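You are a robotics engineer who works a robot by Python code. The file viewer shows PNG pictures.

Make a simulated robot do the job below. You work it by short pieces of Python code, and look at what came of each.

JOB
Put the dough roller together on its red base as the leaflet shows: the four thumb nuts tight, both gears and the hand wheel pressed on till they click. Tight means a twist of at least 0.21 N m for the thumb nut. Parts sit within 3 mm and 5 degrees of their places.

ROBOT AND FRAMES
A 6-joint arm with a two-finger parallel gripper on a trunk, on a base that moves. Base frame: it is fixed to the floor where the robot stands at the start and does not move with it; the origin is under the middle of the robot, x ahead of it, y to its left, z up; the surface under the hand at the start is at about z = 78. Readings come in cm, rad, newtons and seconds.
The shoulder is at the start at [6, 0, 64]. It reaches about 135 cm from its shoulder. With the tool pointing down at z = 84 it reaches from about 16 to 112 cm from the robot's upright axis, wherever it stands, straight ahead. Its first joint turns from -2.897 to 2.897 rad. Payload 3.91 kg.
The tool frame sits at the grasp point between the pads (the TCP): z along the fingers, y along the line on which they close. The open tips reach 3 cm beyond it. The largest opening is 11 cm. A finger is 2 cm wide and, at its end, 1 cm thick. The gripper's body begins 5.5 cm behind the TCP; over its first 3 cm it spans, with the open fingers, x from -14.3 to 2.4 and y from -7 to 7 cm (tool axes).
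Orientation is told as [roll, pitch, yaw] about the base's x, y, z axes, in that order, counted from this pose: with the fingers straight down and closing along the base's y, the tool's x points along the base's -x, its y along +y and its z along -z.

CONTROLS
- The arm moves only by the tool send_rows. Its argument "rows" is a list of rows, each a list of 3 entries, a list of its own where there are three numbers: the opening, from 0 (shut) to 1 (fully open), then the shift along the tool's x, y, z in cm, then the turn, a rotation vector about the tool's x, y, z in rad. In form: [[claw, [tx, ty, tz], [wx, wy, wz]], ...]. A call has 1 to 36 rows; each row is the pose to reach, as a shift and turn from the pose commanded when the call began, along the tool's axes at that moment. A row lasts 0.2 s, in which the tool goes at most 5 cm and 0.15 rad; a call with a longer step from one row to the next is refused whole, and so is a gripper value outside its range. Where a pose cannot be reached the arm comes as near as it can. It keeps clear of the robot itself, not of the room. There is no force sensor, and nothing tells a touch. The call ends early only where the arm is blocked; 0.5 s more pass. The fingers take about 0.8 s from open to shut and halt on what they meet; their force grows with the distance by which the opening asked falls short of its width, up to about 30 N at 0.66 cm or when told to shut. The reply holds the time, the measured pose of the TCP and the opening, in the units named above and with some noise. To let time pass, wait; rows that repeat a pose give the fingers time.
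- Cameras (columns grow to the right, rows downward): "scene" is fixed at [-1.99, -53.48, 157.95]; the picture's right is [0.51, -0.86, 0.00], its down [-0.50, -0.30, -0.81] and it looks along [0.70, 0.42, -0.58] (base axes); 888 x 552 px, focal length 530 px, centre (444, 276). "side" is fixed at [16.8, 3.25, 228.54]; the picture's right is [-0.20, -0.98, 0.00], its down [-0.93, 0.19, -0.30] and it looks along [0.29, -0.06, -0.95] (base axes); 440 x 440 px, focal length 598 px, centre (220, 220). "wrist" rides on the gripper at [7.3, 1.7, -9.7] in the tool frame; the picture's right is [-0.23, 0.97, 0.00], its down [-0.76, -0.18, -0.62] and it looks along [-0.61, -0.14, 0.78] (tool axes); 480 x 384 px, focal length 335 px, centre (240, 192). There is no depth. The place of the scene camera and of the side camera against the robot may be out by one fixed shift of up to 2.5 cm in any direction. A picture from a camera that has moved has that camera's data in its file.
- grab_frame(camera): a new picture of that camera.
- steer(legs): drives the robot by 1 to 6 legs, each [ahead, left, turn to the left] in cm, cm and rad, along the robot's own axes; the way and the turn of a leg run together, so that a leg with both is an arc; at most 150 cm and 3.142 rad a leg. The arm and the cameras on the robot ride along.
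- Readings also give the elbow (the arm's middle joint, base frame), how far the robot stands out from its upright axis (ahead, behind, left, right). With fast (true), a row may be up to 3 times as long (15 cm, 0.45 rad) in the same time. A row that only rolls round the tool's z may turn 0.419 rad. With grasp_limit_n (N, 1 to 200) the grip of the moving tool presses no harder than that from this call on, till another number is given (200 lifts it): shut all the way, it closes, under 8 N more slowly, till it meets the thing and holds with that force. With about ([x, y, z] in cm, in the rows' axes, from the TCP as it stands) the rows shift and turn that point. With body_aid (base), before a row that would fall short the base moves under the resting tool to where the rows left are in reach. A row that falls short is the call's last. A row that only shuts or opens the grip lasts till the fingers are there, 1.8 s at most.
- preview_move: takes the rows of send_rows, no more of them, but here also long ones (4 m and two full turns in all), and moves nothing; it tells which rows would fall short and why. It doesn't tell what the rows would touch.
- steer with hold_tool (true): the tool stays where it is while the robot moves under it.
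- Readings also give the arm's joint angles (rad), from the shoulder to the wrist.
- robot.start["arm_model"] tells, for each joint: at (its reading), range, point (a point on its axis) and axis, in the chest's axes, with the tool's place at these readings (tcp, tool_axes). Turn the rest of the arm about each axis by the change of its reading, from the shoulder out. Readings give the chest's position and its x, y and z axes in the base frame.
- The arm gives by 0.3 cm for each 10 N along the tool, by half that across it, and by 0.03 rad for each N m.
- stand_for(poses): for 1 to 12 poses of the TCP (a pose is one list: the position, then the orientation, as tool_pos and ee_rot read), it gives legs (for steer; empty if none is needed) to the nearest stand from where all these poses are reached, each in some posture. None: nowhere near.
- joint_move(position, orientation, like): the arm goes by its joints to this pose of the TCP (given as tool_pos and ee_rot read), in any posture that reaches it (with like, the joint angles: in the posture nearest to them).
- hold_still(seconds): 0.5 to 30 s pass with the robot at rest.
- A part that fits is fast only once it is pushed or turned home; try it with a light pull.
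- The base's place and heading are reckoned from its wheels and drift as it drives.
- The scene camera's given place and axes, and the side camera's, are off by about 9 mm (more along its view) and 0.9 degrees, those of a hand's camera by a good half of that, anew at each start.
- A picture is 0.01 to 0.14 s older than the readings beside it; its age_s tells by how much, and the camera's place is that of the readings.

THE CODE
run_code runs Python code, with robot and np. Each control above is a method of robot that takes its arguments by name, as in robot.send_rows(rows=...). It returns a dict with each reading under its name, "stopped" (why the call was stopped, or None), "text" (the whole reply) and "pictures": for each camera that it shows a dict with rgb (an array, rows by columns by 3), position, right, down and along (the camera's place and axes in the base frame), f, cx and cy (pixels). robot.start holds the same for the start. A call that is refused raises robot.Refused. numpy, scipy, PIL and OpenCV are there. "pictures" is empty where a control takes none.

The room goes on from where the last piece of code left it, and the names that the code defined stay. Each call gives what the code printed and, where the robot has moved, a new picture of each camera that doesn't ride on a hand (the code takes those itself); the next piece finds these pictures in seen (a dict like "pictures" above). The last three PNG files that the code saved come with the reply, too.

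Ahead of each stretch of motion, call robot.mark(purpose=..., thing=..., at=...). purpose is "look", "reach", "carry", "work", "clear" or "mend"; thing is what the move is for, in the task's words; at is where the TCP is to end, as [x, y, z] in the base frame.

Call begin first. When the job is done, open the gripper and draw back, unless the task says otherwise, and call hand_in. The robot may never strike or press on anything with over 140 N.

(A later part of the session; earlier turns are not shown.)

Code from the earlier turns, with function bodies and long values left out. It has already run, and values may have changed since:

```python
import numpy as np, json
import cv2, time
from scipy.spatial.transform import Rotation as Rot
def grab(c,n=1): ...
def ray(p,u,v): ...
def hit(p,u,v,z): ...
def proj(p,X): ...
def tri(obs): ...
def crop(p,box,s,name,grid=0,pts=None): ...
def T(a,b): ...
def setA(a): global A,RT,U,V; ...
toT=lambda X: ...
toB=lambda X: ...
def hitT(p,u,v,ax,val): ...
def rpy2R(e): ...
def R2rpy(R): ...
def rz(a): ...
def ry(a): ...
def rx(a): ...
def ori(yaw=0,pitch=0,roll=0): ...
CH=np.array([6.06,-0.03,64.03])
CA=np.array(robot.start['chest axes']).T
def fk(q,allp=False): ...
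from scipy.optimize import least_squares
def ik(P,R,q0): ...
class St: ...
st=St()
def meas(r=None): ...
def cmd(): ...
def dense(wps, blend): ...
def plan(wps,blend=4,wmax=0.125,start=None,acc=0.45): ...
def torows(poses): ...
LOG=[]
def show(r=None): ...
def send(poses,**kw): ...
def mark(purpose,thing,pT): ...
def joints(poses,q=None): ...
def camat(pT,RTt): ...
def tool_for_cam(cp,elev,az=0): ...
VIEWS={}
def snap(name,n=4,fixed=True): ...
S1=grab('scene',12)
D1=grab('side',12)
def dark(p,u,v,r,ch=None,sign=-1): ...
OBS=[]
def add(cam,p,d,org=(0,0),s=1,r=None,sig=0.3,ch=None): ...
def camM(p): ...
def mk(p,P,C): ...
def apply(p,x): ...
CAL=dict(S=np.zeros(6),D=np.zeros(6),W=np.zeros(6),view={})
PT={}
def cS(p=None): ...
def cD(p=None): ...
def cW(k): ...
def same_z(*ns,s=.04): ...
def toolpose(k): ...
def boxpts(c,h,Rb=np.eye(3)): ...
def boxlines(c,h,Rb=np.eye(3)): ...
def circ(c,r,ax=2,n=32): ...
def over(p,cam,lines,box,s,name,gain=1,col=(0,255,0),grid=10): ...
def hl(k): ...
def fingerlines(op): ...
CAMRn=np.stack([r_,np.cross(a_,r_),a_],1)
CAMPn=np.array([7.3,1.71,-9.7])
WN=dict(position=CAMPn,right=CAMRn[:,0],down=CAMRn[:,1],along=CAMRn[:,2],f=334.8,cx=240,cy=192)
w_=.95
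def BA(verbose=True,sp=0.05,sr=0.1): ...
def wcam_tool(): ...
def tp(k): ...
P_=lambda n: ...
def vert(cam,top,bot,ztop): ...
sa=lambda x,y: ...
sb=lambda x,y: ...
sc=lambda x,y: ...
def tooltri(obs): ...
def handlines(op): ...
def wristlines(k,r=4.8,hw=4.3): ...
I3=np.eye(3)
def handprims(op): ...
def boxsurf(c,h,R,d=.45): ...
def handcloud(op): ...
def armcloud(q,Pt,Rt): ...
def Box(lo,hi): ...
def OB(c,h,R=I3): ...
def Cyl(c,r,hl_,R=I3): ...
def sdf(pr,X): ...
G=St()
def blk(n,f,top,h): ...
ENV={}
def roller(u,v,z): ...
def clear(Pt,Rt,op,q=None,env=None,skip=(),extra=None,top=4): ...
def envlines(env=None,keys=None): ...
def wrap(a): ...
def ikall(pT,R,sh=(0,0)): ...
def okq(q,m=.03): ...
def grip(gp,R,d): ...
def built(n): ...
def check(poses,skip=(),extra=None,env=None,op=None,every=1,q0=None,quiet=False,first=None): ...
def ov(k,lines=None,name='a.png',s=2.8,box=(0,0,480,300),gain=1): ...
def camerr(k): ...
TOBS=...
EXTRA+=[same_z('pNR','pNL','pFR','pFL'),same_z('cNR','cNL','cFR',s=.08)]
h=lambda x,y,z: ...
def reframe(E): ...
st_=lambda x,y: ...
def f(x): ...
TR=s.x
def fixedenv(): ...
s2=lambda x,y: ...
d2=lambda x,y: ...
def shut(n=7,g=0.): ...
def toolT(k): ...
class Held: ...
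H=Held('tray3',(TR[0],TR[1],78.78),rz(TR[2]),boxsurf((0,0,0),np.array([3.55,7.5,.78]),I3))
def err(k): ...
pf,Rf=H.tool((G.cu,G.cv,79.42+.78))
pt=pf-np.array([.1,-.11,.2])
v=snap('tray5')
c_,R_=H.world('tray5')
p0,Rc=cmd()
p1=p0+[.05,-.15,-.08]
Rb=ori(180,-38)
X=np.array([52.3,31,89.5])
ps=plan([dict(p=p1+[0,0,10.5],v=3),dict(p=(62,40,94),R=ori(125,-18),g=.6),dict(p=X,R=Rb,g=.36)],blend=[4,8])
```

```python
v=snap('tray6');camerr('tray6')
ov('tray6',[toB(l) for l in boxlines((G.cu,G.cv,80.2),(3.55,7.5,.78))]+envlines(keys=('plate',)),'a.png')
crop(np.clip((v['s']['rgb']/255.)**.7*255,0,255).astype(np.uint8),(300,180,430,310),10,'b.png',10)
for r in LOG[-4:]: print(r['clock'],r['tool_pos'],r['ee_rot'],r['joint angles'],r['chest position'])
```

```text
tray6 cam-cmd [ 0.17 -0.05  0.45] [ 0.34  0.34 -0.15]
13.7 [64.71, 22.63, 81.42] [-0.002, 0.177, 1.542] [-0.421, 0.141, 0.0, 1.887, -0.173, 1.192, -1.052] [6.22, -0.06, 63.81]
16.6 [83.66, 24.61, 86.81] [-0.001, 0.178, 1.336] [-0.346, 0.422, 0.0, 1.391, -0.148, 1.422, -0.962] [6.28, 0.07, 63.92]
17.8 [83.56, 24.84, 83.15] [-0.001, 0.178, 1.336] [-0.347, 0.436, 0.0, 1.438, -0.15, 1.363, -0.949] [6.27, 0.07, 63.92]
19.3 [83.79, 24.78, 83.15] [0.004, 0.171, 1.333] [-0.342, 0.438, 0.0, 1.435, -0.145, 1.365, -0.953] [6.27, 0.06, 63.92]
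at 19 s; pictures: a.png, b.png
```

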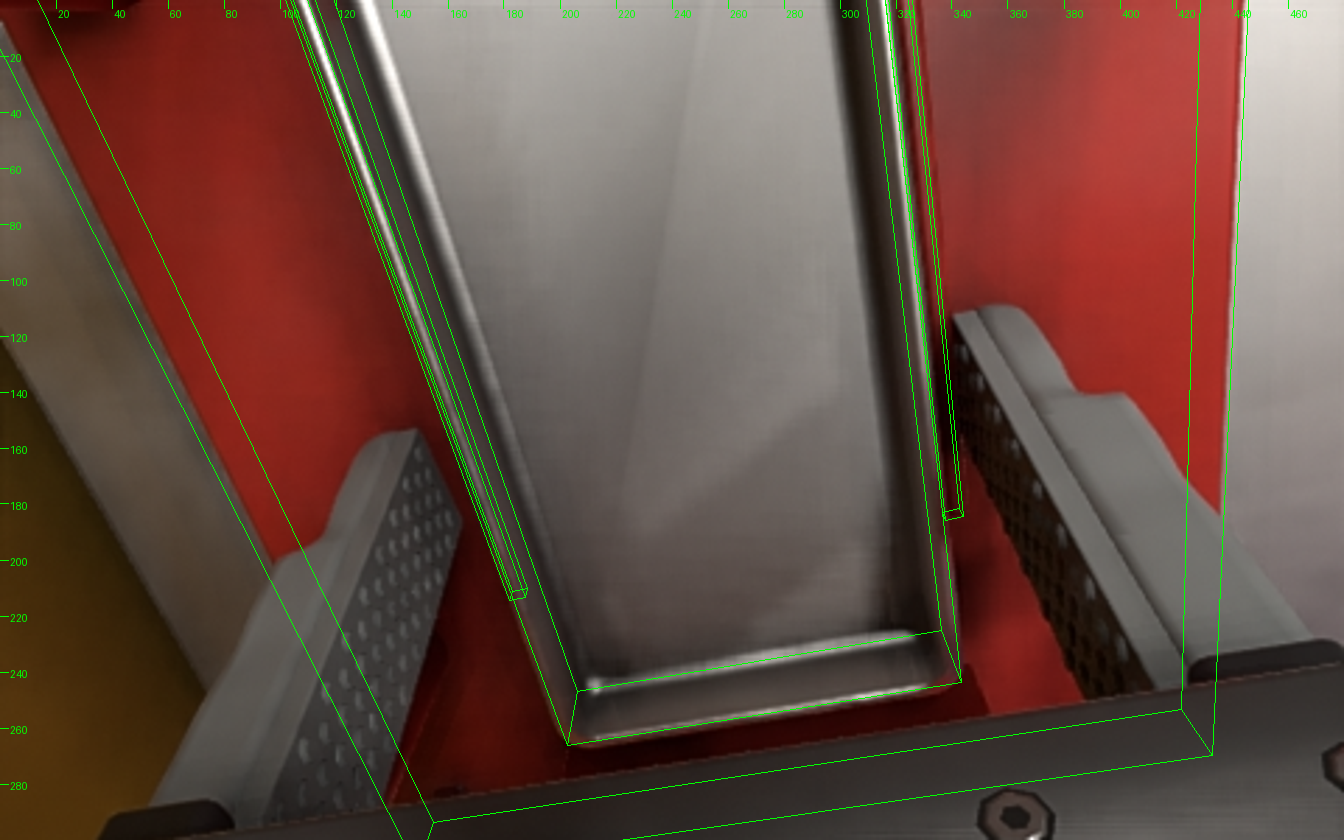

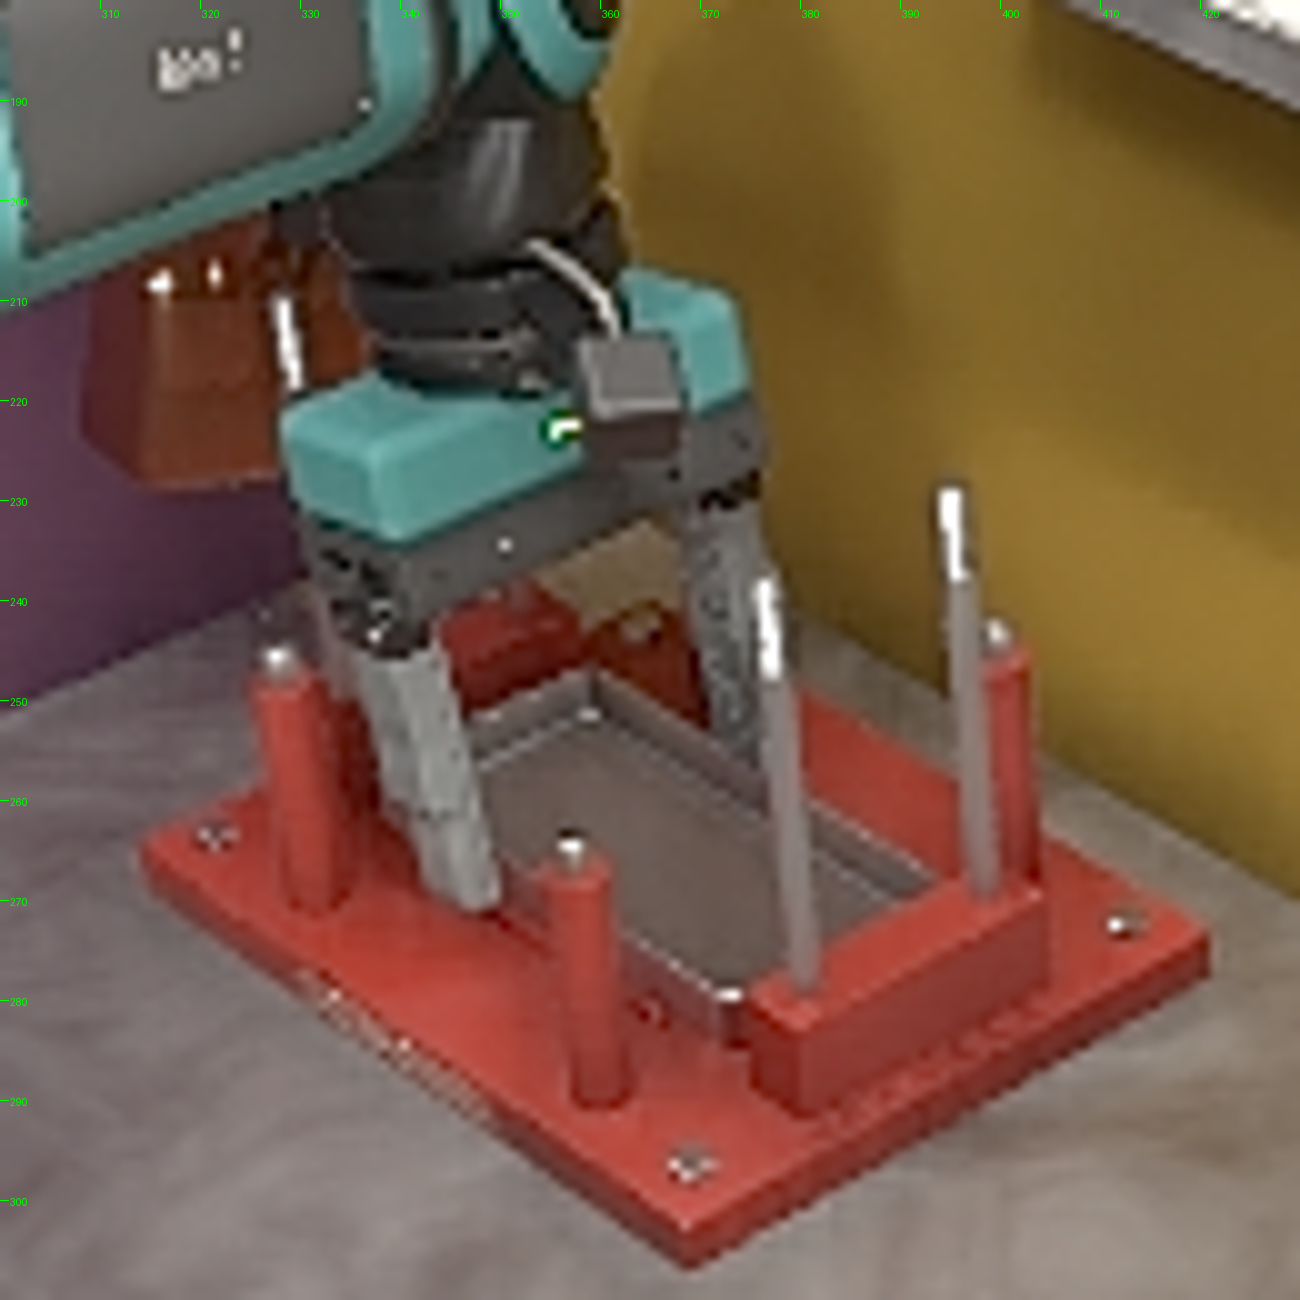

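```python
mark('reach','brass bearing block',X+[5,-19,0])
send(ps)
v=snap('pre');camerr('pre')
ov('pre',envlines(keys=('plate','brass1','table')),'a.png')
over(v['s'],cS(),[toB(l) for l in boxlines((G.cu,G.cv,80.2),(3.55,7.5,.78))],(305,190,435,315),9,'b.png')
over(v['d'],cD(),[toB(l) for l in boxlines((G.cu,G.cv,80.2),(3.55,7.5,.78))],(40,125,150,215),11,'c.png')
```

```text
t 23.5 stop None | meas T [52.12 30.87 89.79] err [-0.18 -0.13  0.29] roterr [-0.14  0.3   0.13] open 3.98 q [-0.483, -0.206, 0.0, 2.175, -0.635, 0.75, -2.046]
pre cam-cmd [-0.22 -0.12  0.13] [-0.25  0.21  0.19]
at 24 s; pictures: scene, side, a.png, b.png, c.png
```

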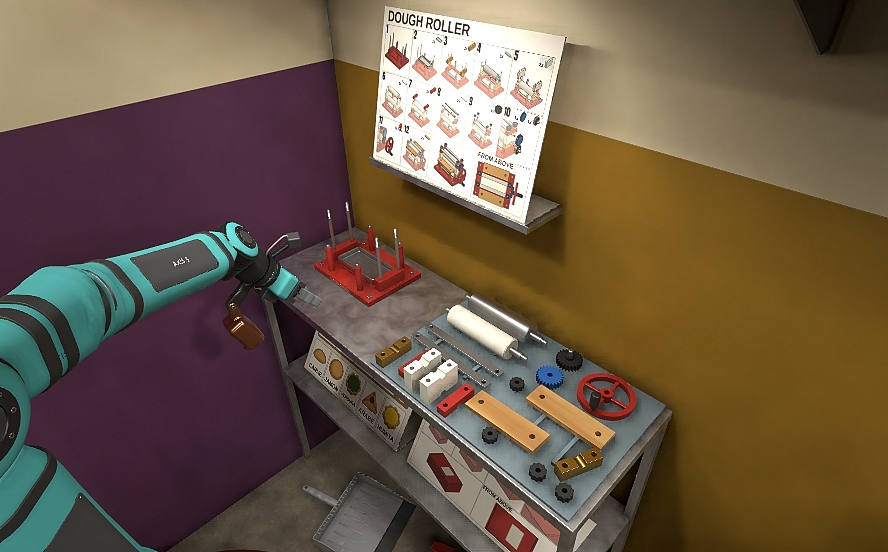

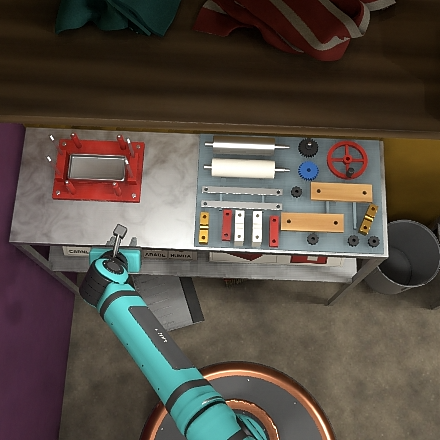

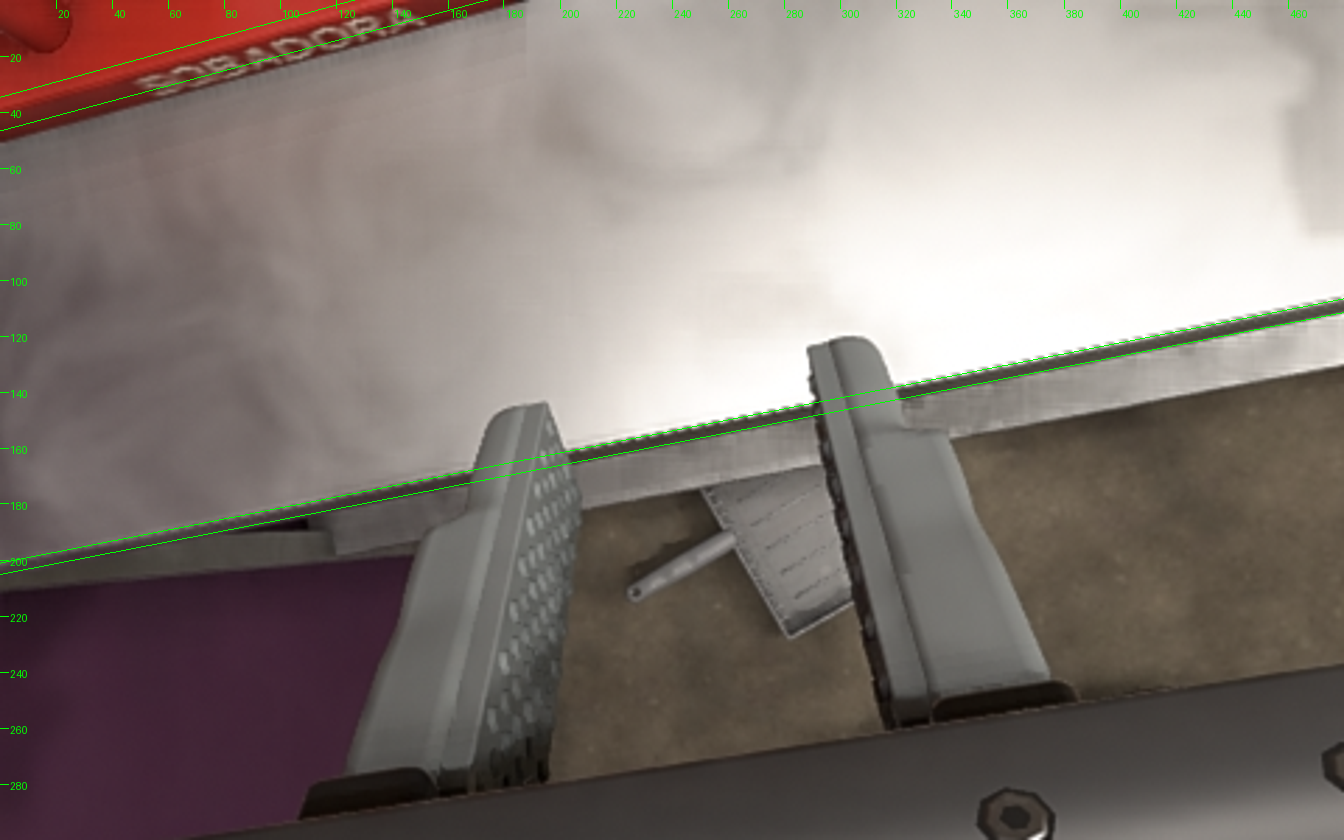

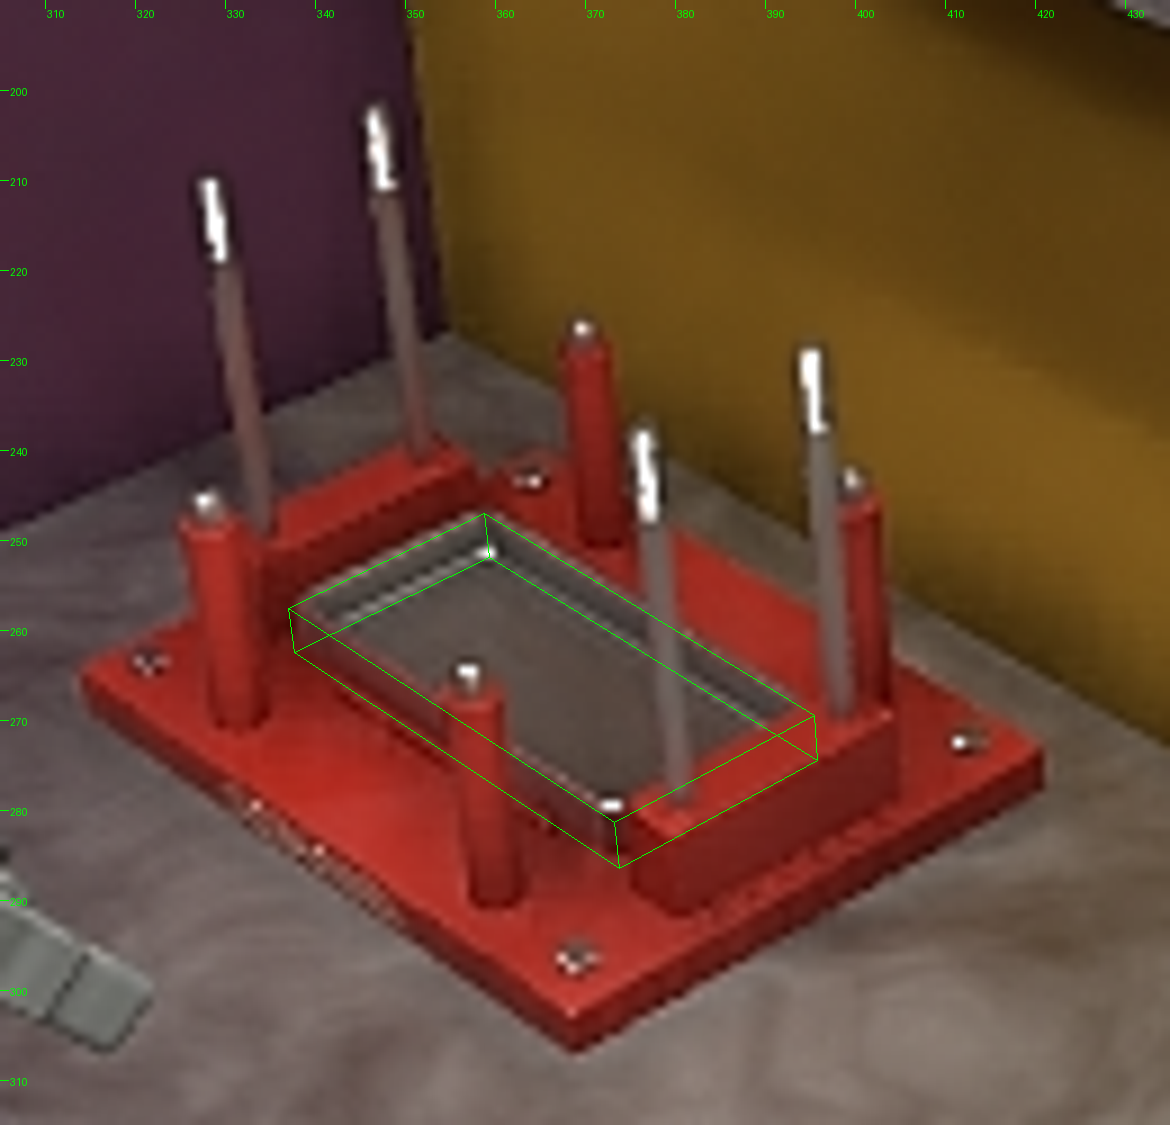

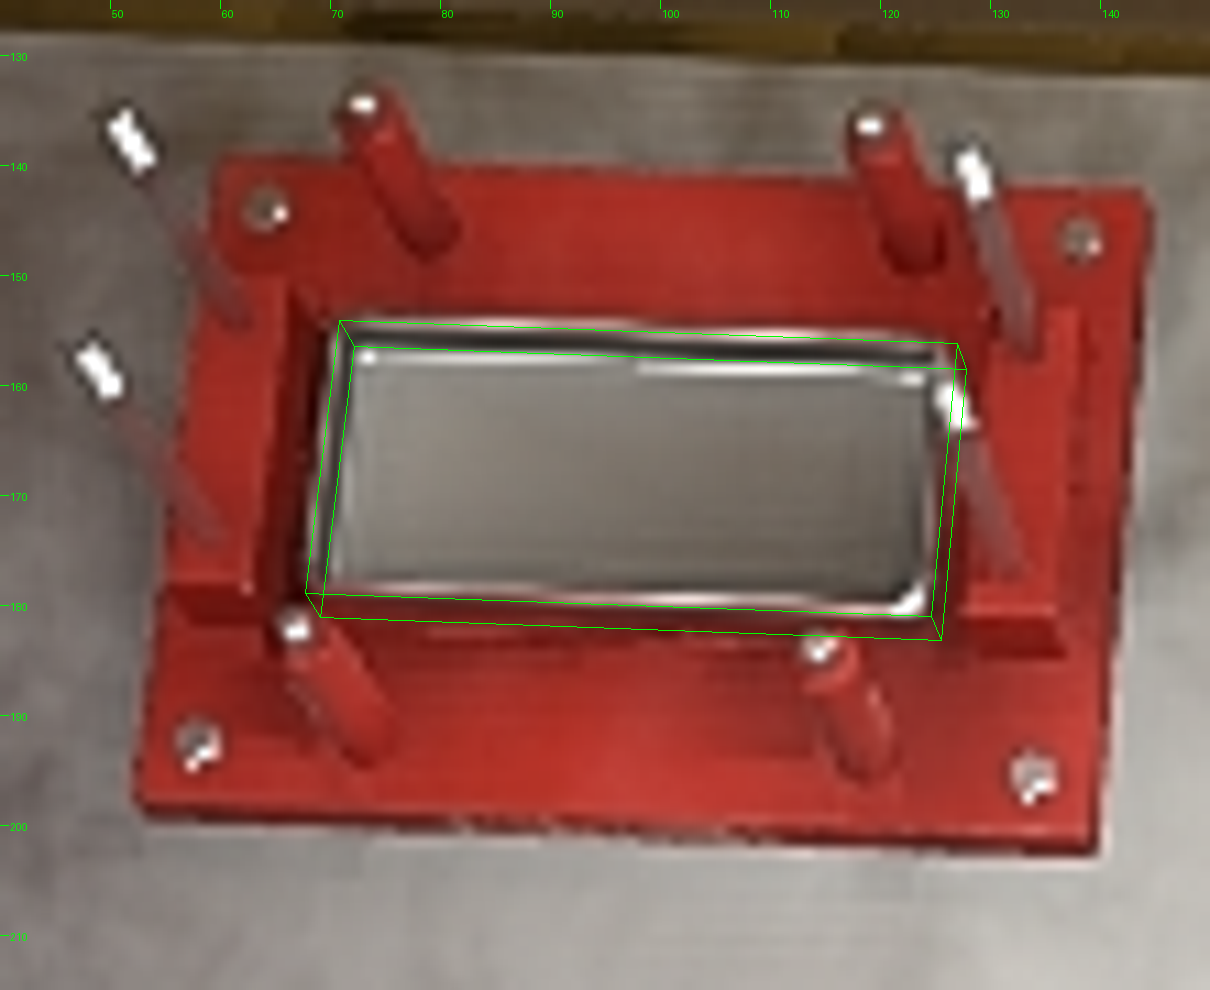

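```python
r0=st.r
r=robot.steer(legs=[[0.5,-19.6,0]])
print(r['text']);st.r=r;st.q=np.array(r['joint angles'])
o0=np.array(r0['robot x, y, heading']);o1=np.array(r['robot x, y, heading']);print(o0,o1)
vv=grab('wrist',4);Pw,Cw=camM(vv);Pw0,Cw0=camM(VIEWS['pre']['w'])
print('cam shift',Pw-Pw0,np.degrees(Rot.from_matrix(Cw@Cw0.T).as_rotvec()),'tool',np.array(r['tool_pos'])-r0['tool_pos'])
```

```text
clock: 25.2
tool_pos: [58.36, -1.38, 89.74]
ee_rot: [0.003, 0.66, 2.903]
opening: 3.98
joint angles: [-0.482, -0.206, 0.0, 2.175, -0.634, 0.749, -2.047]
elbow: [-0.85, -22.3, 123.02]
robot x, y, heading: [0.47, -18.62, -0.006]
stands out: [61.1, 30.5, 30.5, 30.5]
chest position: [6.3, -18.86, 63.83]
chest axes: [[1.0, -0.0066, -0.0019], [0.0066, 1.0, -0.0008], [0.0019, 0.0007, 1.0]]
[-0.12   0.06   0.007] [  0.47  -18.62   -0.006]
cam shift [  0.51 -19.29   0.11] [ 0.09848587  0.07028517 -0.35691467] tool [  0.49 -19.28  -0.05]
at 25 s; pictures: scene, side
```

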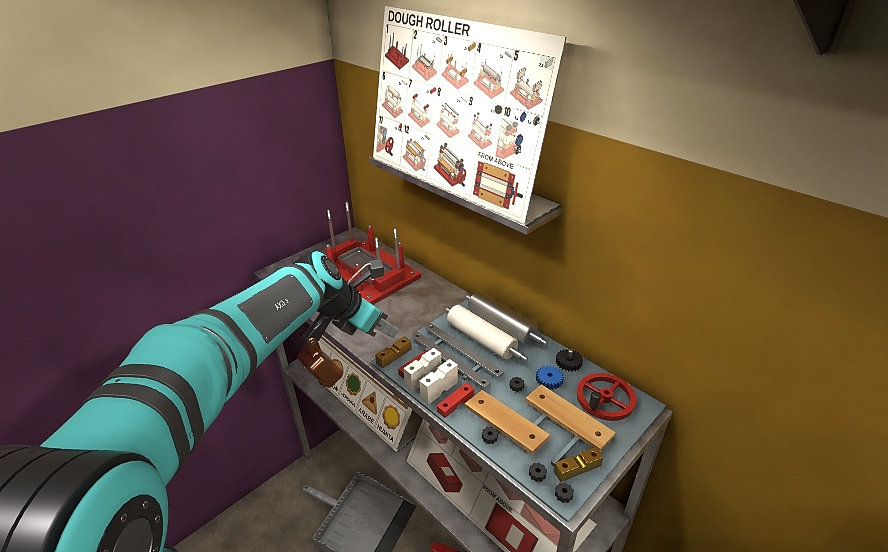

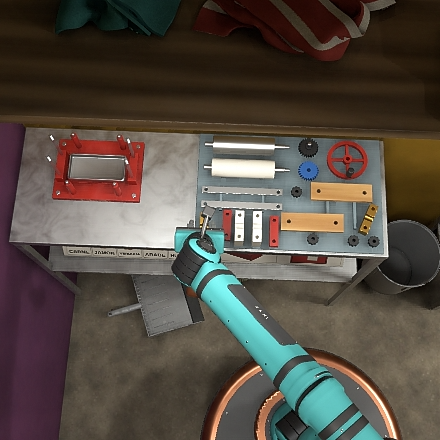

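```python
Rz_=rz(np.degrees(-0.0066));t0_=np.array(r0['tool_pos']);d_=np.array([.5,-19.28,0])
tf=lambda X: Rz_@(X-t0_)+t0_+d_
st.P=tf(st.P);st.R=Rz_@st.R;CH=tf(CH);CA=Rz_@CA
show()
v=snap('b1_0');camerr('b1_0')
ov('b1_0',envlines(keys=('brass1','red1','white1','white2','tie1','tie2','mat','table')),'a.png');ov('b1_0',None,'b.png')
```

```text
t 25.2 stop None | meas T [57.08 12.23 89.74] err [-0.19 -0.13  0.24] roterr [-0.13  0.19  0.05] open 3.98 q [-0.482, -0.206, 0.0, 2.175, -0.634, 0.749, -2.047]
b1_0 cam-cmd [-0.21 -0.11  0.25] [-0.17  0.31  0.21]
at 25 s; pictures: a.png, b.png
```

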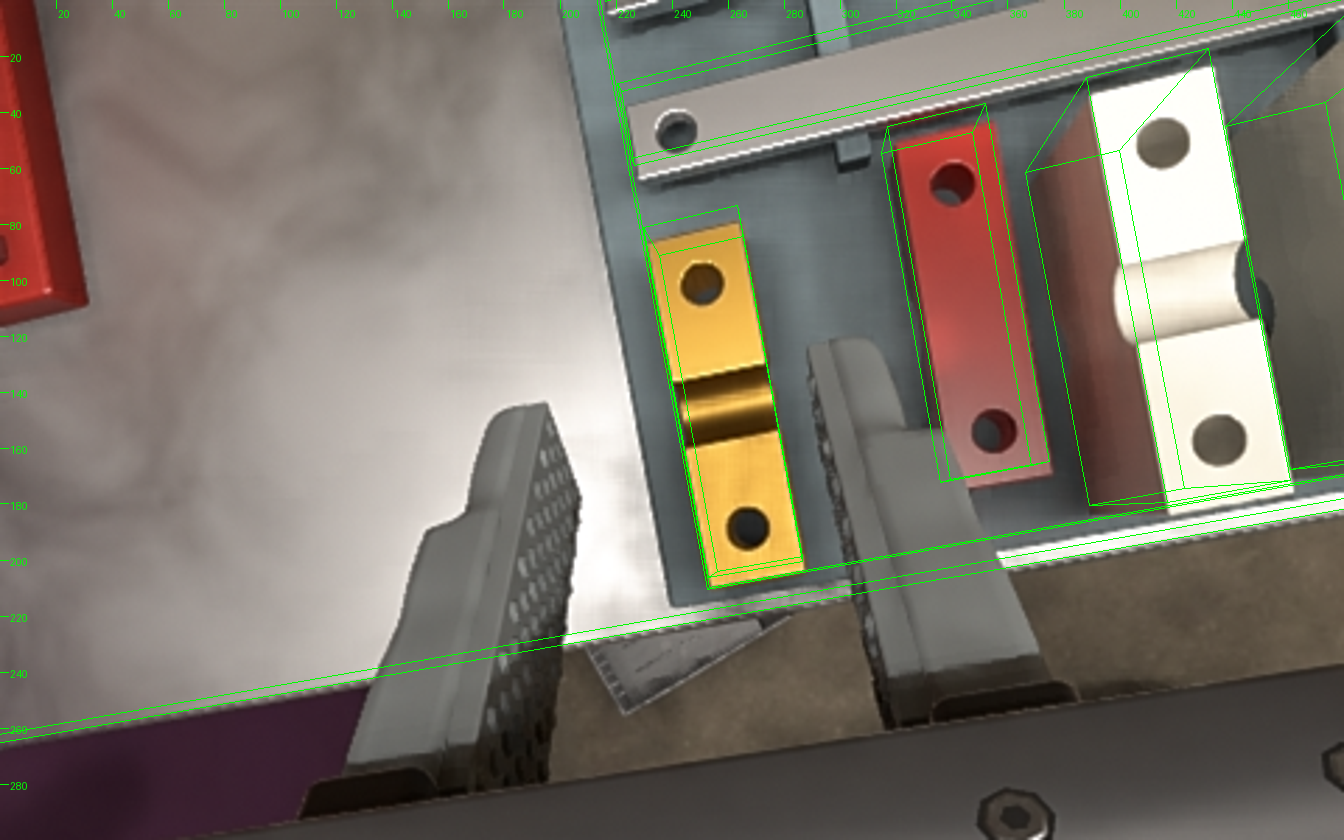

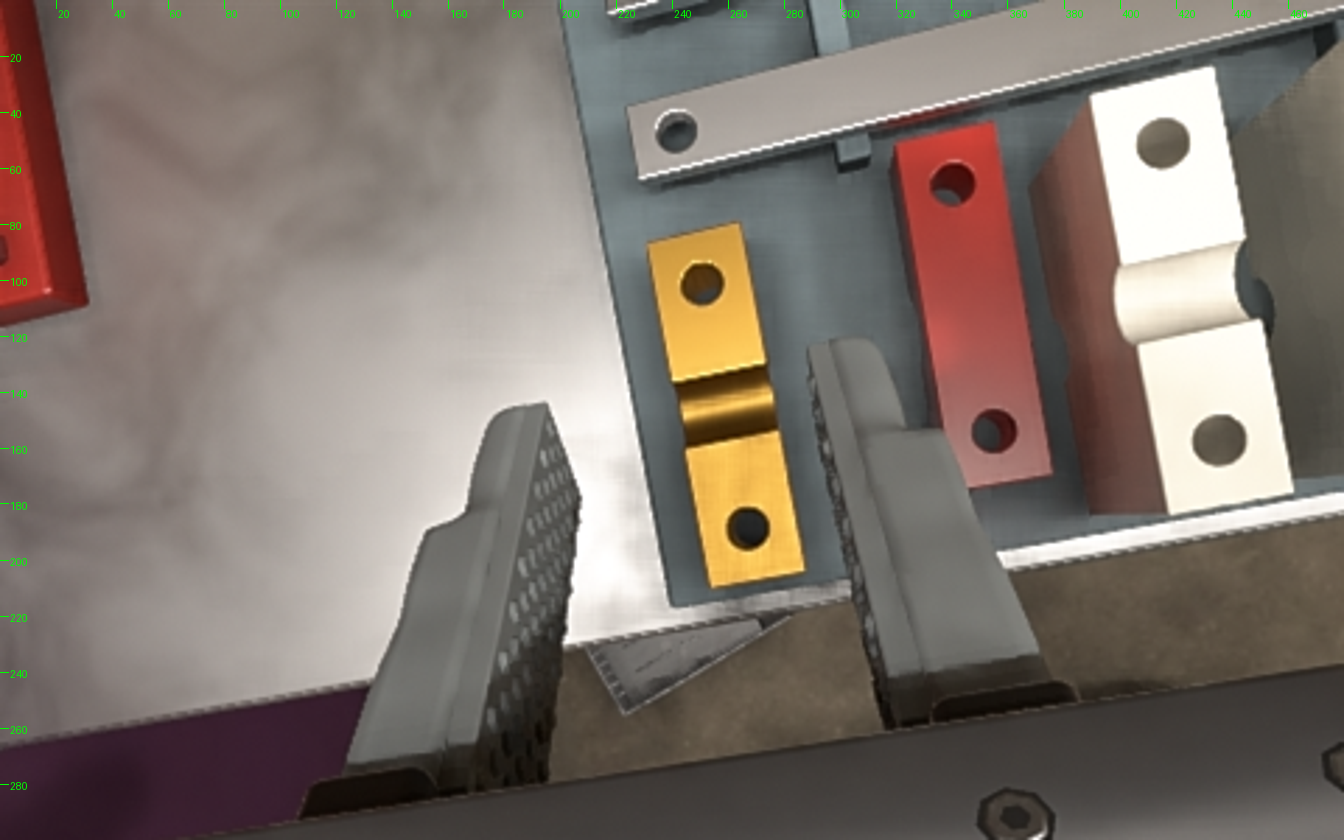

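```python
def hole(p,u,v,r,show=False):
    im=p['rgb'].astype(np.float32)
    for it in range(3):
        th=np.linspace(0,2*np.pi,60,endpoint=False);rs=np.linspace(r*1.45,r*.55,46)
        X=u+np.outer(np.cos(th),rs);Y=v+np.outer(np.sin(th),rs)
        C=cv2.remap(im,(X-.5).astype(np.float32),(Y-.5).astype(np.float32),cv2.INTER_LINEAR)
        d=np.linalg.norm(C-C[:,:5].mean(1,keepdims=True),axis=2);pts=[]
        for i in range(60):
            m=np.percentile(d[i],85)
            if m<12: continue
            j=np.argmax(d[i]>m*.5)
            if j==0: continue
            t=(m*.5-d[i,j-1])/(d[i,j]-d[i,j-1]);rr=rs[j-1]+(rs[j]-rs[j-1])*t;pts.append((u+rr*np.cos(th[i]),v+rr*np.sin(th[i])))
        pts=np.array(pts)
        def f(x):
            q=pts-x[:2];a=np.arctan2(q[:,1],q[:,0]);return np.hypot(*q.T)-x[2]-x[3]*np.cos(2*a)-x[4]*np.sin(2*a)
        s=least_squares(f,[u,v,r,0,0],loss='soft_l1',f_scale=.2);u,v,r=s.x[:3]
    return u,v,r,np.median(np.abs(s.fun))
def addh(k,d,r,s=2.8,sig=.25):
    out={}
    for n,(a,b) in d.items():
        u,v,rr,e=hole(VIEWS[k]['w'],a/s,b/s,r);print(n,np.round([u-a/s,v-b/s,rr,e],2),end='; ')
        OBS[:]=[o for o in OBS if not(o[0]==k and o[1]==n)];OBS.append((k,n,u,v,sig));out[n]=(u,v,rr)
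    print();return out
def proj(p,X):
    X=np.asarray(X,float)-p['position'];z=X@p['along'];x=(X@p['right'])/z;y=(X@p['down'])/z
    k=1+p.get('k1',0)*np.minimum(x*x+y*y,1.5)
    return np.stack([p['cx']+p['f']*x*k,p['cy']+p['f']*y*k],-1)
def ray(p,u,v):
    x0,y0=(u-p['cx'])/p['f'],(v-p['cy'])/p['f'];x,y=x0,y0
    for i in range(6): k=1+p.get('k1',0)*(x*x+y*y);x,y=x0/k,y0/k
    d=np.array(p['along'])+np.array(p['right'])*x+np.array(p['down'])*y
    return np.array(p['position'],float),d/np.linalg.norm(d)
PRE={'start','leaf1','pre'}|{'tray%d'%i for i in range(7)}
CAL['odo']=np.zeros(3);CAL['lens']=np.zeros(2);OC=toB([68,20,0])
def odo(PC,x):
    Rz_=rz(x[2]);return Rz_@(PC[0]-OC)+OC+np.r_[x[:2],0],Rz_@PC[1]
def BA(verbose=True,sp=0.05,sr=0.1,lens=(.01,.03),only=None):
    cnt={}
    ob0=[o for o in OBS if only is None or o[0] in only]
    for o in ob0: cnt[o[1]]=cnt.get(o[1],0)+1
    obs=[o for o in ob0 if cnt[o[1]]>1];names=sorted({o[1] for o in obs});wv=sorted(({o[0] for o in obs}|{o[1] for o in TOBS if o[1]})-{'S','D'})
    base={'S':S1,'D':D1};base.update({k:VIEWS[k]['w'] for k in wv})
    X0=[PT[n] if n in PT else tri([(base[o[0]],o[2],o[3]) for o in obs if o[1]==n])[0] for n in names]
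    x0=np.r_[CAL['S'],CAL['D'],CAL['W'],np.zeros(3),CAL['odo'],CAL['lens'],np.concatenate([CAL['view'].get(k,np.zeros(6)) for k in wv]),np.ravel(X0)]
    j0=26;k0=j0+6*len(wv);ni={n:i for i,n in enumerate(names)}
    Gp={c:(np.array([ni[o[1]] for o in obs if o[0]==c]),np.array([o[2:4] for o in obs if o[0]==c]),np.array([o[4] for o in obs if o[0]==c])) for c in base if any(o[0]==c for o in obs)}
    BM={k:camM(p) for k,p in base.items()};cache={}
    def RV(a):
        t=a.tobytes()
        if t not in cache:
            if len(cache)>5000: cache.clear()
            cache[t]=cv2.Rodrigues(np.radians(a))[0]
        return cache[t]
    def ap(PC,x): return PC[0]+PC[1]@x[:3],PC[1]@RV(x[3:6])
    def cams(x):
        L=dict(f=334.8*(1+x[24]),k1=x[25],cx=240,cy=192)
        c={'S':mk(S1,*ap(BM['S'],x[:6])),'D':mk(D1,*ap(BM['D'],x[6:12])),'W':mk(L,*ap((CAMPn,CAMRn),x[12:18]))};T={};Rz_=RV(np.array([0,0,x[23]]))
        for i,k in enumerate(wv):
            PC=ap(BM[k],x[j0+6*i:j0+6+6*i])
            if k not in PRE: PC=(Rz_@(PC[0]-OC)+OC+np.r_[x[21:23],0],Rz_@PC[1])
            R=PC[1]@CAMRn.T;T[k]=(PC[0]-R@CAMPn,R);c[k]=mk(L,*ap(PC,x[12:18]))
        return c,T
    def tres(c,T): return [(proj(c[o[0]],np.array(o[2]) if o[1] is None else T[o[1]][0]+T[o[1]][1]@np.array(o[2]))-o[3:5])/o[5] for o in TOBS]
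    def f(x):
        c,T=cams(x);X=x[k0:].reshape(-1,3);r=[]
        for k,(ii,uv,sg) in Gp.items():
            e=(proj(c[k],X[ii])-uv)/sg[:,None];e=e.ravel();r.append(e/(1+(e/3)**2)**.25)
        sh=x[18:21];r.append(sh/1.2)
        for k,o in(('S',0),('D',6)):
            r.append((x[o:o+3]-BM[k][1].T@sh)/np.array([.5,.5,.9]));r.append(x[o+3:o+6]/.55)
        r.append(x[12:15]/np.array([.3,.3,.5]));r.append(x[15:18]/.35);r.append(x[21:24]/.6);r.append(x[24:26]/np.array(lens))
        r.append((x[j0:k0].reshape(-1,6)/np.array([sp]*3+[sr]*3)).ravel())
        XT=X@RT;D_={n:XT[i] for n,i in ni.items()}
        for e in EXTRA: r.append(np.atleast_1d(e(D_,c)))
        return np.concatenate(r+tres(c,T))
    x=x0.copy()
    for it in range(6):
        r=f(x);J=np.stack([(f(x+1e-5*e)-r)/1e-5 for e in np.eye(len(x))],1);dx=-np.linalg.solve(J.T@J+1e-6*np.eye(len(x)),J.T@r);x=x+dx
        if np.abs(dx).max()<2e-3: break
    r=f(x)
    CAL.update(S=x[:6],D=x[6:12],W=x[12:18],odo=x[21:24],lens=x[24:26]);CAL['view'].update({k:x[j0+6*i:j0+6+6*i] for i,k in enumerate(wv)})
    X=x[k0:].reshape(-1,3);PT.update({n:X[i] for n,i in ni.items()});c,T=cams(x)
    sd=np.sqrt(np.diag(np.linalg.inv(J.T@J)))
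    if verbose:
        print('cost',round(r@r,1),'dof',len(r)-len(x));print('S',x[:6].round(2),'D',x[6:12].round(2),'\nW',x[12:18].round(3),'sd',sd[12:18].round(2),'odo',x[21:24].round(2),sd[21:24].round(2),'lens',x[24:26].round(4),sd[24:26].round(4))
        print({k:CAL['view'][k].round(2).tolist() for k in wv})
        for o in obs:
            e=proj(c[o[0]],PT[o[1]])-o[2:4]
            if np.abs(e).max()>3*o[4]: print('out',o[0],o[1],e.round(2))
        print('tool res max',np.abs(tres(c,T)).max(1).round(1))
    CAL['sd']={n:sd[k0+3*i:k0+3*i+3] for n,i in ni.items()}
def lensp(): return dict(f=334.8*(1+CAL['lens'][0]),k1=CAL['lens'][1])
def nomcam(k):
    PC=camM(apply(VIEWS[k]['w'],CAL['view'].get(k,np.zeros(6))))
    return PC if k in PRE else odo(PC,CAL['odo'])
def cW(k): c=apply(mk(VIEWS[k]['w'],*nomcam(k)),CAL['W']);c.update(lensp());return c
def wcam_tool(): c=apply(WN,CAL['W']);c.update(lensp());return c
def toolpose(k):
    P,C=nomcam(k);R=C@CAMRn.T;return P-R@CAMPn,R
hh=addh('b1_0',dict(b1f=(702,283),b1n=(747,527),r1f=(952,183),r1n=(993,430),t1l=(676,131)),7.8);hh.update(addh('b1_0',dict(w1f=(1162,142),w1n=(1219,439)),9.5))
add('b1_0',None,dict(cNR=(50,293)),s=2.8,sig=1.5)
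TOBS+=[('W',None,(w_,-1.99,3),547/2.8,402/2.8,1.),('W',None,(-w_,-1.99,3),582/2.8,495/2.8,1.),('W',None,(w_,1.99,3),807/2.8,347/2.8,1.)]
def dist(a,b,L,s=.02): return lambda D_,c:(np.linalg.norm(D_[a]-D_[b])-L)/s
t0=time.time();BA();print(time.time()-t0)
for n in('b1f','b1n','r1f','r1n','w1f','w1n','t1l','t1r','pNR','pNL','pFR','pFL'): print(n,P_(n).round(2),CAL['sd'][n].round(2))
c=cW('b1_0')
for n,(u,v,r) in hh.items(): print(n,'dia',round(2*r/c['f']*((PT[n]-c['position'])@c['along']),3))
```

```text
b1f [0.2  0.55 7.61 0.06]; b1n [0.35 0.55 7.74 0.08]; r1f [0.45 0.57 7.7  0.09]; r1n [0.43 0.49 8.05 0.04]; t1l [-0.06 -0.08  7.74  0.12]; 
w1f [0.44 0.52 9.32 0.05]; w1n [0.22 0.54 9.46 0.06]; 
cost 261.5 dof 199
S [ 0.77  0.94  0.42  0.02 -0.81  0.04] D [ 0.33  0.19  0.76  0.34  0.08 -0.49] 
W [-0.204 -0.215 -0.145  0.314 -0.125  0.005] sd [0.04 0.04 0.08 0.15 0.14 0.1 ] odo [ 0.19 -0.09 -0.37] [0.12 0.11 0.23] lens [-0.0056 -0.0004] [0.004  0.0044]
{'b1_0': [-0.0, -0.0, -0.01, 0.01, 0.0, 0.01], 'leaf1': [-0.01, -0.04, -0.02, 0.09, -0.0, 0.03], 'start': [0.01, 0.01, -0.01, -0.01, 0.03, -0.0], 'tray0': [-0.01, 0.01, -0.01, -0.03, -0.04, 0.02]}
out S o1l [-0.41 -1.44]
out D r1f [-0.02  1.36]
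out b1_0 b1f [-0.04 -1.63]
out b1_0 b1n [ 0.02 -1.74]
out b1_0 r1f [0.02 2.81]
out b1_0 r1n [-0.03 -1.32]
out b1_0 t1l [-0.03 -1.44]
out b1_0 w1f [-0.05 -2.75]
out b1_0 w1n [-0.02 -2.7 ]
tool res max [0.5 1.2 0.2 0.3 1.3 1.2 1.4 0.3 0.7 0.7 1.3 0.6 1.2 0.5 1.7 0.6 0.9 1.4]
2.8570799827575684
b1f [62.98 11.93 81.03] [0.1  0.07 0.13]
b1n [57.39 11.97 81.  ] [0.09 0.07 0.13]
r1f [63.86  6.05 80.14] [0.15 0.12 0.42]
r1n [58.45  6.2  80.31] [0.09 0.07 0.12]
w1f [62.96  2.93 83.55] [0.1  0.07 0.1 ]
w1n [57.36  2.96 83.54] [0.08 0.06 0.09]
t1l [66.84 11.91 80.22] [0.11 0.07 0.15]
t1r [66.75 -7.14 80.22] [0.12 0.08 0.15]
pNR [68.98 34.87 86.73] [0.1  0.07 0.13]
pNL [68.97 46.82 86.73] [0.12 0.11 0.13]
pFR [82.17 34.84 86.74] [0.16 0.12 0.13]
pFL [82.2  46.86 86.73] [0.17 0.11 0.13]
b1f dia 0.961
b1n dia 0.977
r1f dia 0.976
r1n dia 1.01
t1l dia 1.016
w1f dia 0.966
w1n dia 0.981
at 25 s; pictures: none, as the robot has not moved
```

```python
def BA(verbose=True,sp=0.05,sr=0.1,lens=(.004,.01),only=None):
    cnt={}
    ob0=[o for o in OBS if only is None or o[0] in only]
    for o in ob0: cnt[o[1]]=cnt.get(o[1],0)+1
    obs=[o for o in ob0 if cnt[o[1]]>1];names=sorted({o[1] for o in obs});wv=sorted(({o[0] for o in obs}|{o[1] for o in TOBS if o[1]})-{'S','D'})
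    base={'S':S1,'D':D1};base.update({k:VIEWS[k]['w'] for k in wv})
    X0=[PT[n] if n in PT else tri([(base[o[0]],o[2],o[3]) for o in obs if o[1]==n])[0] for n in names]
    x0=np.r_[CAL['S'],CAL['D'],CAL['W'],np.zeros(3),CAL['odo'],CAL['lens'],np.concatenate([CAL['view'].get(k,np.zeros(6)) for k in wv]),np.ravel(X0)]
    j0=26;k0=j0+6*len(wv);ni={n:i for i,n in enumerate(names)}
    Gp={c:(np.array([ni[o[1]] for o in obs if o[0]==c]),np.array([o[2:4] for o in obs if o[0]==c]),np.array([o[4] for o in obs if o[0]==c])) for c in base if any(o[0]==c for o in obs)}
    BM={k:camM(p) for k,p in base.items()};cache={};no=2*len(obs)
    def RV(a):
        t=a.tobytes()
        if t not in cache:
            if len(cache)>5000: cache.clear()
            cache[t]=cv2.Rodrigues(np.radians(a))[0]
        return cache[t]
    def ap(PC,x): return PC[0]+PC[1]@x[:3],PC[1]@RV(x[3:6])
    def cams(x):
        L=dict(f=334.8*(1+x[24]),k1=x[25],cx=240,cy=192)
        c={'S':mk(S1,*ap(BM['S'],x[:6])),'D':mk(D1,*ap(BM['D'],x[6:12])),'W':mk(L,*ap((CAMPn,CAMRn),x[12:18]))};T={};Rz_=RV(np.array([0,0,x[23]]))
        for i,k in enumerate(wv):
            PC=ap(BM[k],x[j0+6*i:j0+6+6*i])
            if k not in PRE: PC=(Rz_@(PC[0]-OC)+OC+np.r_[x[21:23],0],Rz_@PC[1])
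            R=PC[1]@CAMRn.T;T[k]=(PC[0]-R@CAMPn,R);c[k]=mk(L,*ap(PC,x[12:18]))
        return c,T
    def tres(c,T): return [(proj(c[o[0]],np.array(o[2]) if o[1] is None else T[o[1]][0]+T[o[1]][1]@np.array(o[2]))-o[3:5])/o[5] for o in TOBS]
    def f(x):
        c,T=cams(x);X=x[k0:].reshape(-1,3);r=[]
        for k,(ii,uv,sg) in Gp.items(): r.append(((proj(c[k],X[ii])-uv)/sg[:,None]).ravel())
        sh=x[18:21];r.append(sh/1.2)
        for k,o in(('S',0),('D',6)):
            r.append((x[o:o+3]-BM[k][1].T@sh)/np.array([.5,.5,.9]));r.append(x[o+3:o+6]/.55)
        r.append(x[12:15]/np.array([.3,.3,.5]));r.append(x[15:18]/.35);r.append(x[21:24]/.6);r.append(x[24:26]/np.array(lens))
        r.append((x[j0:k0].reshape(-1,6)/np.array([sp]*3+[sr]*3)).ravel())
        XT=X@RT;D_={n:XT[i] for n,i in ni.items()}
        for e in EXTRA: r.append(np.atleast_1d(e(D_,c)))
        return np.concatenate(r+tres(c,T))
    x=x0.copy()
    for it in range(10):
        r=f(x);J=np.stack([(f(x+1e-5*e)-r)/1e-5 for e in np.eye(len(x))],1);w=np.ones(len(r))
        if it>0: w[:no]=1/np.sqrt(1+(r[:no]/2.5)**2)
        Jw=J*w[:,None];dx=-np.linalg.solve(Jw.T@Jw+1e-6*np.eye(len(x)),Jw.T@(r*w));x=x+dx
        if it>1 and np.abs(dx).max()<3e-3: break
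    r=f(x)
    CAL.update(S=x[:6],D=x[6:12],W=x[12:18],odo=x[21:24],lens=x[24:26]);CAL['view'].update({k:x[j0+6*i:j0+6+6*i] for i,k in enumerate(wv)})
    X=x[k0:].reshape(-1,3);PT.update({n:X[i] for n,i in ni.items()});c,T=cams(x)
    sd=np.sqrt(np.diag(np.linalg.inv(Jw.T@Jw)))
    if verbose:
        print('its',it,'cost',round(r@r,1),'dof',len(r)-len(x));print('S',x[:6].round(2),'D',x[6:12].round(2),'\nW',x[12:18].round(3),'sd',sd[12:18].round(2),'odo',x[21:24].round(2),sd[21:24].round(2),'lens',x[24:26].round(4),sd[24:26].round(4))
        print({k:CAL['view'][k].round(2).tolist() for k in wv})
        for o in obs:
            e=proj(c[o[0]],PT[o[1]])-o[2:4]
            if np.abs(e).max()>3*o[4]: print('out',o[0],o[1],e.round(2))
        print('tool res max',np.abs(tres(c,T)).max(1).round(1))
    CAL['sd']={n:sd[k0+3*i:k0+3*i+3] for n,i in ni.items()}
EXTRA+=[same_z('r1f','r1n','r2f','r2n')]
BA()
for n in('b1f','b1n','r1f','r1n','w1f','w1n','t1l','t1r','pNR','pNL','pFR','pFL'): print(n,P_(n).round(2),CAL['sd'][n].round(2))
c=cW('b1_0');print([hitT(c,x/2.8,y/2.8,2,P_('b1f')[2]).round(2) for x,y in[(647,242),(739,221),(805,571),(711,589),(672,383),(686,449)]])
```

```text
its 4 cost 108.7 dof 203
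S [ 0.77  0.96  0.46  0.03 -0.81  0.  ] D [ 0.39  0.27  0.82  0.38  0.06 -0.51] 
W [-0.21  -0.22  -0.188  0.291 -0.105 -0.007] sd [0.04 0.04 0.06 0.15 0.13 0.1 ] odo [ 0.3  -0.11 -0.21] [0.11 0.1  0.2 ] lens [-0.0031 -0.0009] [0.0029 0.0038]
{'b1_0': [-0.0, -0.0, -0.01, 0.0, 0.0, 0.01], 'leaf1': [-0.01, -0.04, -0.02, 0.1, -0.01, 0.04], 'start': [0.01, 0.02, -0.02, -0.02, 0.04, -0.01], 'tray0': [-0.02, 0.01, -0.01, -0.03, -0.05, 0.02]}
out S o1l [-0.41 -1.54]
tool res max [0.5 1.1 0.1 0.3 1.2 1.2 1.5 0.3 0.7 0.8 1.2 0.7 1.1 0.5 1.6 0.6 0.9 1.3]
b1f [63.01 11.95 81.01] [0.09 0.07 0.12]
b1n [57.41 11.97 81.  ] [0.08 0.07 0.12]
r1f [64.12  6.06 80.33] [0.09 0.07 0.12]
r1n [58.51  6.2  80.33] [0.08 0.06 0.11]
w1f [62.98  2.94 83.55] [0.09 0.07 0.1 ]
w1n [57.38  2.96 83.54] [0.08 0.06 0.09]
t1l [66.88 11.94 80.2 ] [0.1  0.07 0.14]
t1r [66.79 -7.13 80.2 ] [0.12 0.08 0.14]
pNR [69.   34.88 86.72] [0.09 0.07 0.13]
pNL [68.98 46.83 86.72] [0.12 0.11 0.13]
pFR [82.19 34.86 86.72] [0.16 0.12 0.13]
pFL [82.21 46.88 86.72] [0.17 0.11 0.13]
[array([64.23, 13.01, 81.01]), array([64.21, 10.88, 81.01]), array([56.24, 10.9 , 81.01]), array([56.22, 13.05, 81.01]), array([60.98, 13.05, 81.01]), array([59.44, 13.02, 81.01])]
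at 25 s; pictures: none, as the robot has not moved
```

```python
ODO=CAL['odo'].copy()
st.P,st.R=odo((st.P,st.R),ODO);CH,CA=odo((CH,CA),ODO);VIEWS['b1_0']['cmd']=(st.P.copy(),st.R.copy())
def meas(r=None):
    r=r or st.r;P,R=odo((np.array(r['tool_pos']),rpy2R(r['ee_rot'])),ODO);return toT(P),RT.T@R
def send(poses,**kw):
    for k in range(0,len(poses),36):
        ch=poses[k:k+36]
        r=robot.send_rows(rows=torows(ch),**kw);st.r=r;st.q=np.array(r['joint angles']);LOG.append({a:b for a,b in r.items() if a!='pictures'})
        if r['stopped']:
            print('STOPPED',r['text']);p,R=meas();st.P=toB(p);st.R=RT@R;st.g=ch[-1][2];show();return r
        st.P=toB(ch[-1][0]);st.R=RT@ch[-1][1];st.g=ch[-1][2]
    show();return r
def mark(purpose,thing,pT):
    X=rz(-ODO[2])@(toB(pT)-OC-np.r_[ODO[:2],0])+OC;robot.mark(purpose=purpose,thing=thing,at=[float(round(x,1)) for x in X])
def ikall(pT,R):
    P=toB(np.array(pT));Rb=RT@R;wc=CA.T@(P-20.5*Rb[:,2]-CH);q1=-np.arctan2(wc[1],wc[0]);out=[]
    for q5,q6,q7 in[(0,1,0),(0,1,3),(1.5,1,1.5),(-1.5,1,-1.5)]:
        q,e=ik(P,Rb,[q1,.1,0,1.7,q5,q6,q7])
        if e<.02 and q[3]>0: break
    q=wrap(q);q2=q.copy();q2[4]=wrap(q[4]+np.pi);q2[5]=-q[5];q2[6]=wrap(q[6]+np.pi)
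    return (q,q2,e) if q[5]>0 else (q2,q,e)
show();camerr('b1_0')
ENV['plate'][1:]=[OB((G.cu+s*3.95,G.cv,79.7),(.15,5,.3)) for s in(-1,1)]
ENV['studs']=[Cyl((G.cu+a*2.8,G.cv+s*9.5,88.1),.42,6) for a in(-1,1) for s in(-1,1)]
ENV.update(brass1=[blk('b1n','b1f',81.0,2.3)],red1=[blk('r1n','r1f',80.33,1.62)],white1=[blk('w1n','w1f',83.54,4.85)])
for th in(30,34,38,42):
  for du in(-1.8,-1,-.3):
    R=ori(180,-th);tipz=.3+np.sin(np.radians(th))   # tip centre above block bottom
    res={}
    for s_ in(-1,1):
      for zb in(82.28,85,88,91,95):
        p=grip((G.cu+du,G.cv+s_*9.5,zb+tipz),R,3)
        for d,k,n in clear(p,R,3.0,top=5):
            if k!='ped' and n!='tip' and d<res.get((k,n),9): res[(k,n)]=d
    print(th,du,sorted([(d,)+k for k,d in res.items()])[:6])
```

```text
t 25.2 stop None | meas T [57.37 12.24 89.74] err [-0.19 -0.13  0.24] roterr [-0.13  0.19  0.05] open 3.98 q [-0.482, -0.206, 0.0, 2.175, -0.634, 0.749, -2.047]
b1_0 cam-cmd [-0.21 -0.11  0.25] [-0.17  0.31  0.2 ]
30 -1.8 [(0.82, 'studs', 'body'), (1.02, 'pegs', 'fing'), (1.62, 'shelf', 'cam'), (2.48, 'leaflet', 'cam'), (6.73, 'lwall', 'body')]
30 -1 [(0.06, 'studs', 'body'), (0.82, 'shelf', 'cam'), (1.08, 'studs', 'fing'), (1.66, 'pegs', 'fing'), (1.72, 'leaflet', 'cam'), (5.32, 'shelf', 'cable')]
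30 -0.3 [(-0.17, 'studs', 'body'), (0.12, 'shelf', 'cam'), (1.03, 'leaflet', 'cam'), (1.08, 'studs', 'fing'), (2.25, 'pegs', 'fing'), (4.23, 'leaflet', 'cable')]
34 -1.8 [(0.7, 'pegs', 'fing'), (2.84, 'shelf', 'cam'), (3.55, 'leaflet', 'cam'), (6.73, 'lwall', 'body')]
34 -1 [(0.61, 'studs', 'body'), (1.08, 'studs', 'fing'), (1.3, 'pegs', 'fing'), (2.04, 'shelf', 'cam'), (2.77, 'leaflet', 'cam'), (6.73, 'lwall', 'body')]
34 -0.3 [(-0.03, 'studs', 'body'), (1.34, 'shelf', 'cam'), (1.86, 'pegs', 'fing'), (2.08, 'leaflet', 'cam'), (6.73, 'lwall', 'body')]
38 -1.8 [(0.41, 'pegs', 'fing'), (2.91, 'table', 'copper'), (4.06, 'shelf', 'cam'), (4.61, 'leaflet', 'cam'), (6.73, 'lwall', 'body')]
38 -1 [(0.94, 'pegs', 'fing'), (1.08, 'studs', 'fing'), (2.91, 'table', 'copper'), (3.26, 'shelf', 'cam'), (3.81, 'leaflet', 'cam'), (6.73, 'lwall', 'body')]
38 -0.3 [(0.49, 'studs', 'body'), (1.08, 'studs', 'fing'), (1.46, 'pegs', 'fing'), (2.56, 'shelf', 'cam'), (2.91, 'table', 'copper'), (3.12, 'leaflet', 'cam')]
42 -1.8 [(0.23, 'pegs', 'fing'), (1.83, 'table', 'copper'), (5.11, 'shelf', 'cam'), (5.65, 'leaflet', 'cam'), (6.73, 'lwall', 'body')]
42 -1 [(0.59, 'pegs', 'fing'), (1.08, 'studs', 'fing'), (1.83, 'table', 'copper'), (4.32, 'shelf', 'cam'), (4.85, 'leaflet', 'cam'), (6.73, 'lwall', 'body')]
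42 -0.3 [(1.04, 'studs', 'body'), (1.06, 'pegs', 'fing'), (1.83, 'table', 'copper'), (3.62, 'shelf', 'cam'), (4.15, 'leaflet', 'cam'), (6.73, 'lwall', 'body')]
at 25 s; pictures: none, as the robot has not moved
```

```python
def blockpose(n,f,top,h):
    a,b=P_(n),P_(f);c=(a+b)/2;return np.array([c[0],c[1],top-h/2]),np.degrees(np.arctan2(b[1]-a[1],b[0]-a[0]))
def blockgrasp(c,yaw,h,tipz,du=-1.2,th=37):
    R=ori(180+yaw,-th);return grip(c+rz(yaw)@[du,0,-h/2+tipz],R,3),R
def comp(k,p,R,fp=1,fr=1):
    e,Re=err(k);return p-e*fp,Rot.from_rotvec(-Rot.from_matrix(Re).as_rotvec()*fr).as_matrix()@R
bc,by=blockpose('b1n','b1f',81.0,2.3)
pg,Rg=blockgrasp(bc,by,2.3,1.05);pc,Rc=comp('b1_0',pg,Rg)
ps=plan([dict(p=pc+[0,0,2.5],R=Rc,g=.31),dict(p=pc,v=1.5)],blend=2)
check(ps)
mark('reach','brass bearing block',pg)
send(ps)
v=snap('b1_1');camerr('b1_1');print(toolT('b1_1')[0]-pg)
ov('b1_1',envlines(keys=('brass1','red1','white1')),'a.png')
```

```text
5 rows; q end [ -27.   -8.    0.  130.  -43.   35. -109.] max step [0. 1. 0. 2. 2. 2. 3.] 
   [(0.21, 'mat', 'tip', 4), (0.5, 'brass1', 'tip', 3), (0.89, 'table', 'tip', 4), (2.02, 'red1', 'fing', 4)]
t 26.6 stop None | meas T [57.29 11.98 82.17] err [-0.12 -0.1   0.28] roterr [ 0.01 -0.05 -0.12] open 3.44 q [-0.476, -0.154, 0.0, 2.276, -0.738, 0.625, -1.904]
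b1_1 cam-cmd [-0.12 -0.01  0.19] [-0.05 -0.06 -0.05]
[ 0.09386024  0.09889635 -0.06172195]
at 27 s; pictures: scene, side, a.png
```

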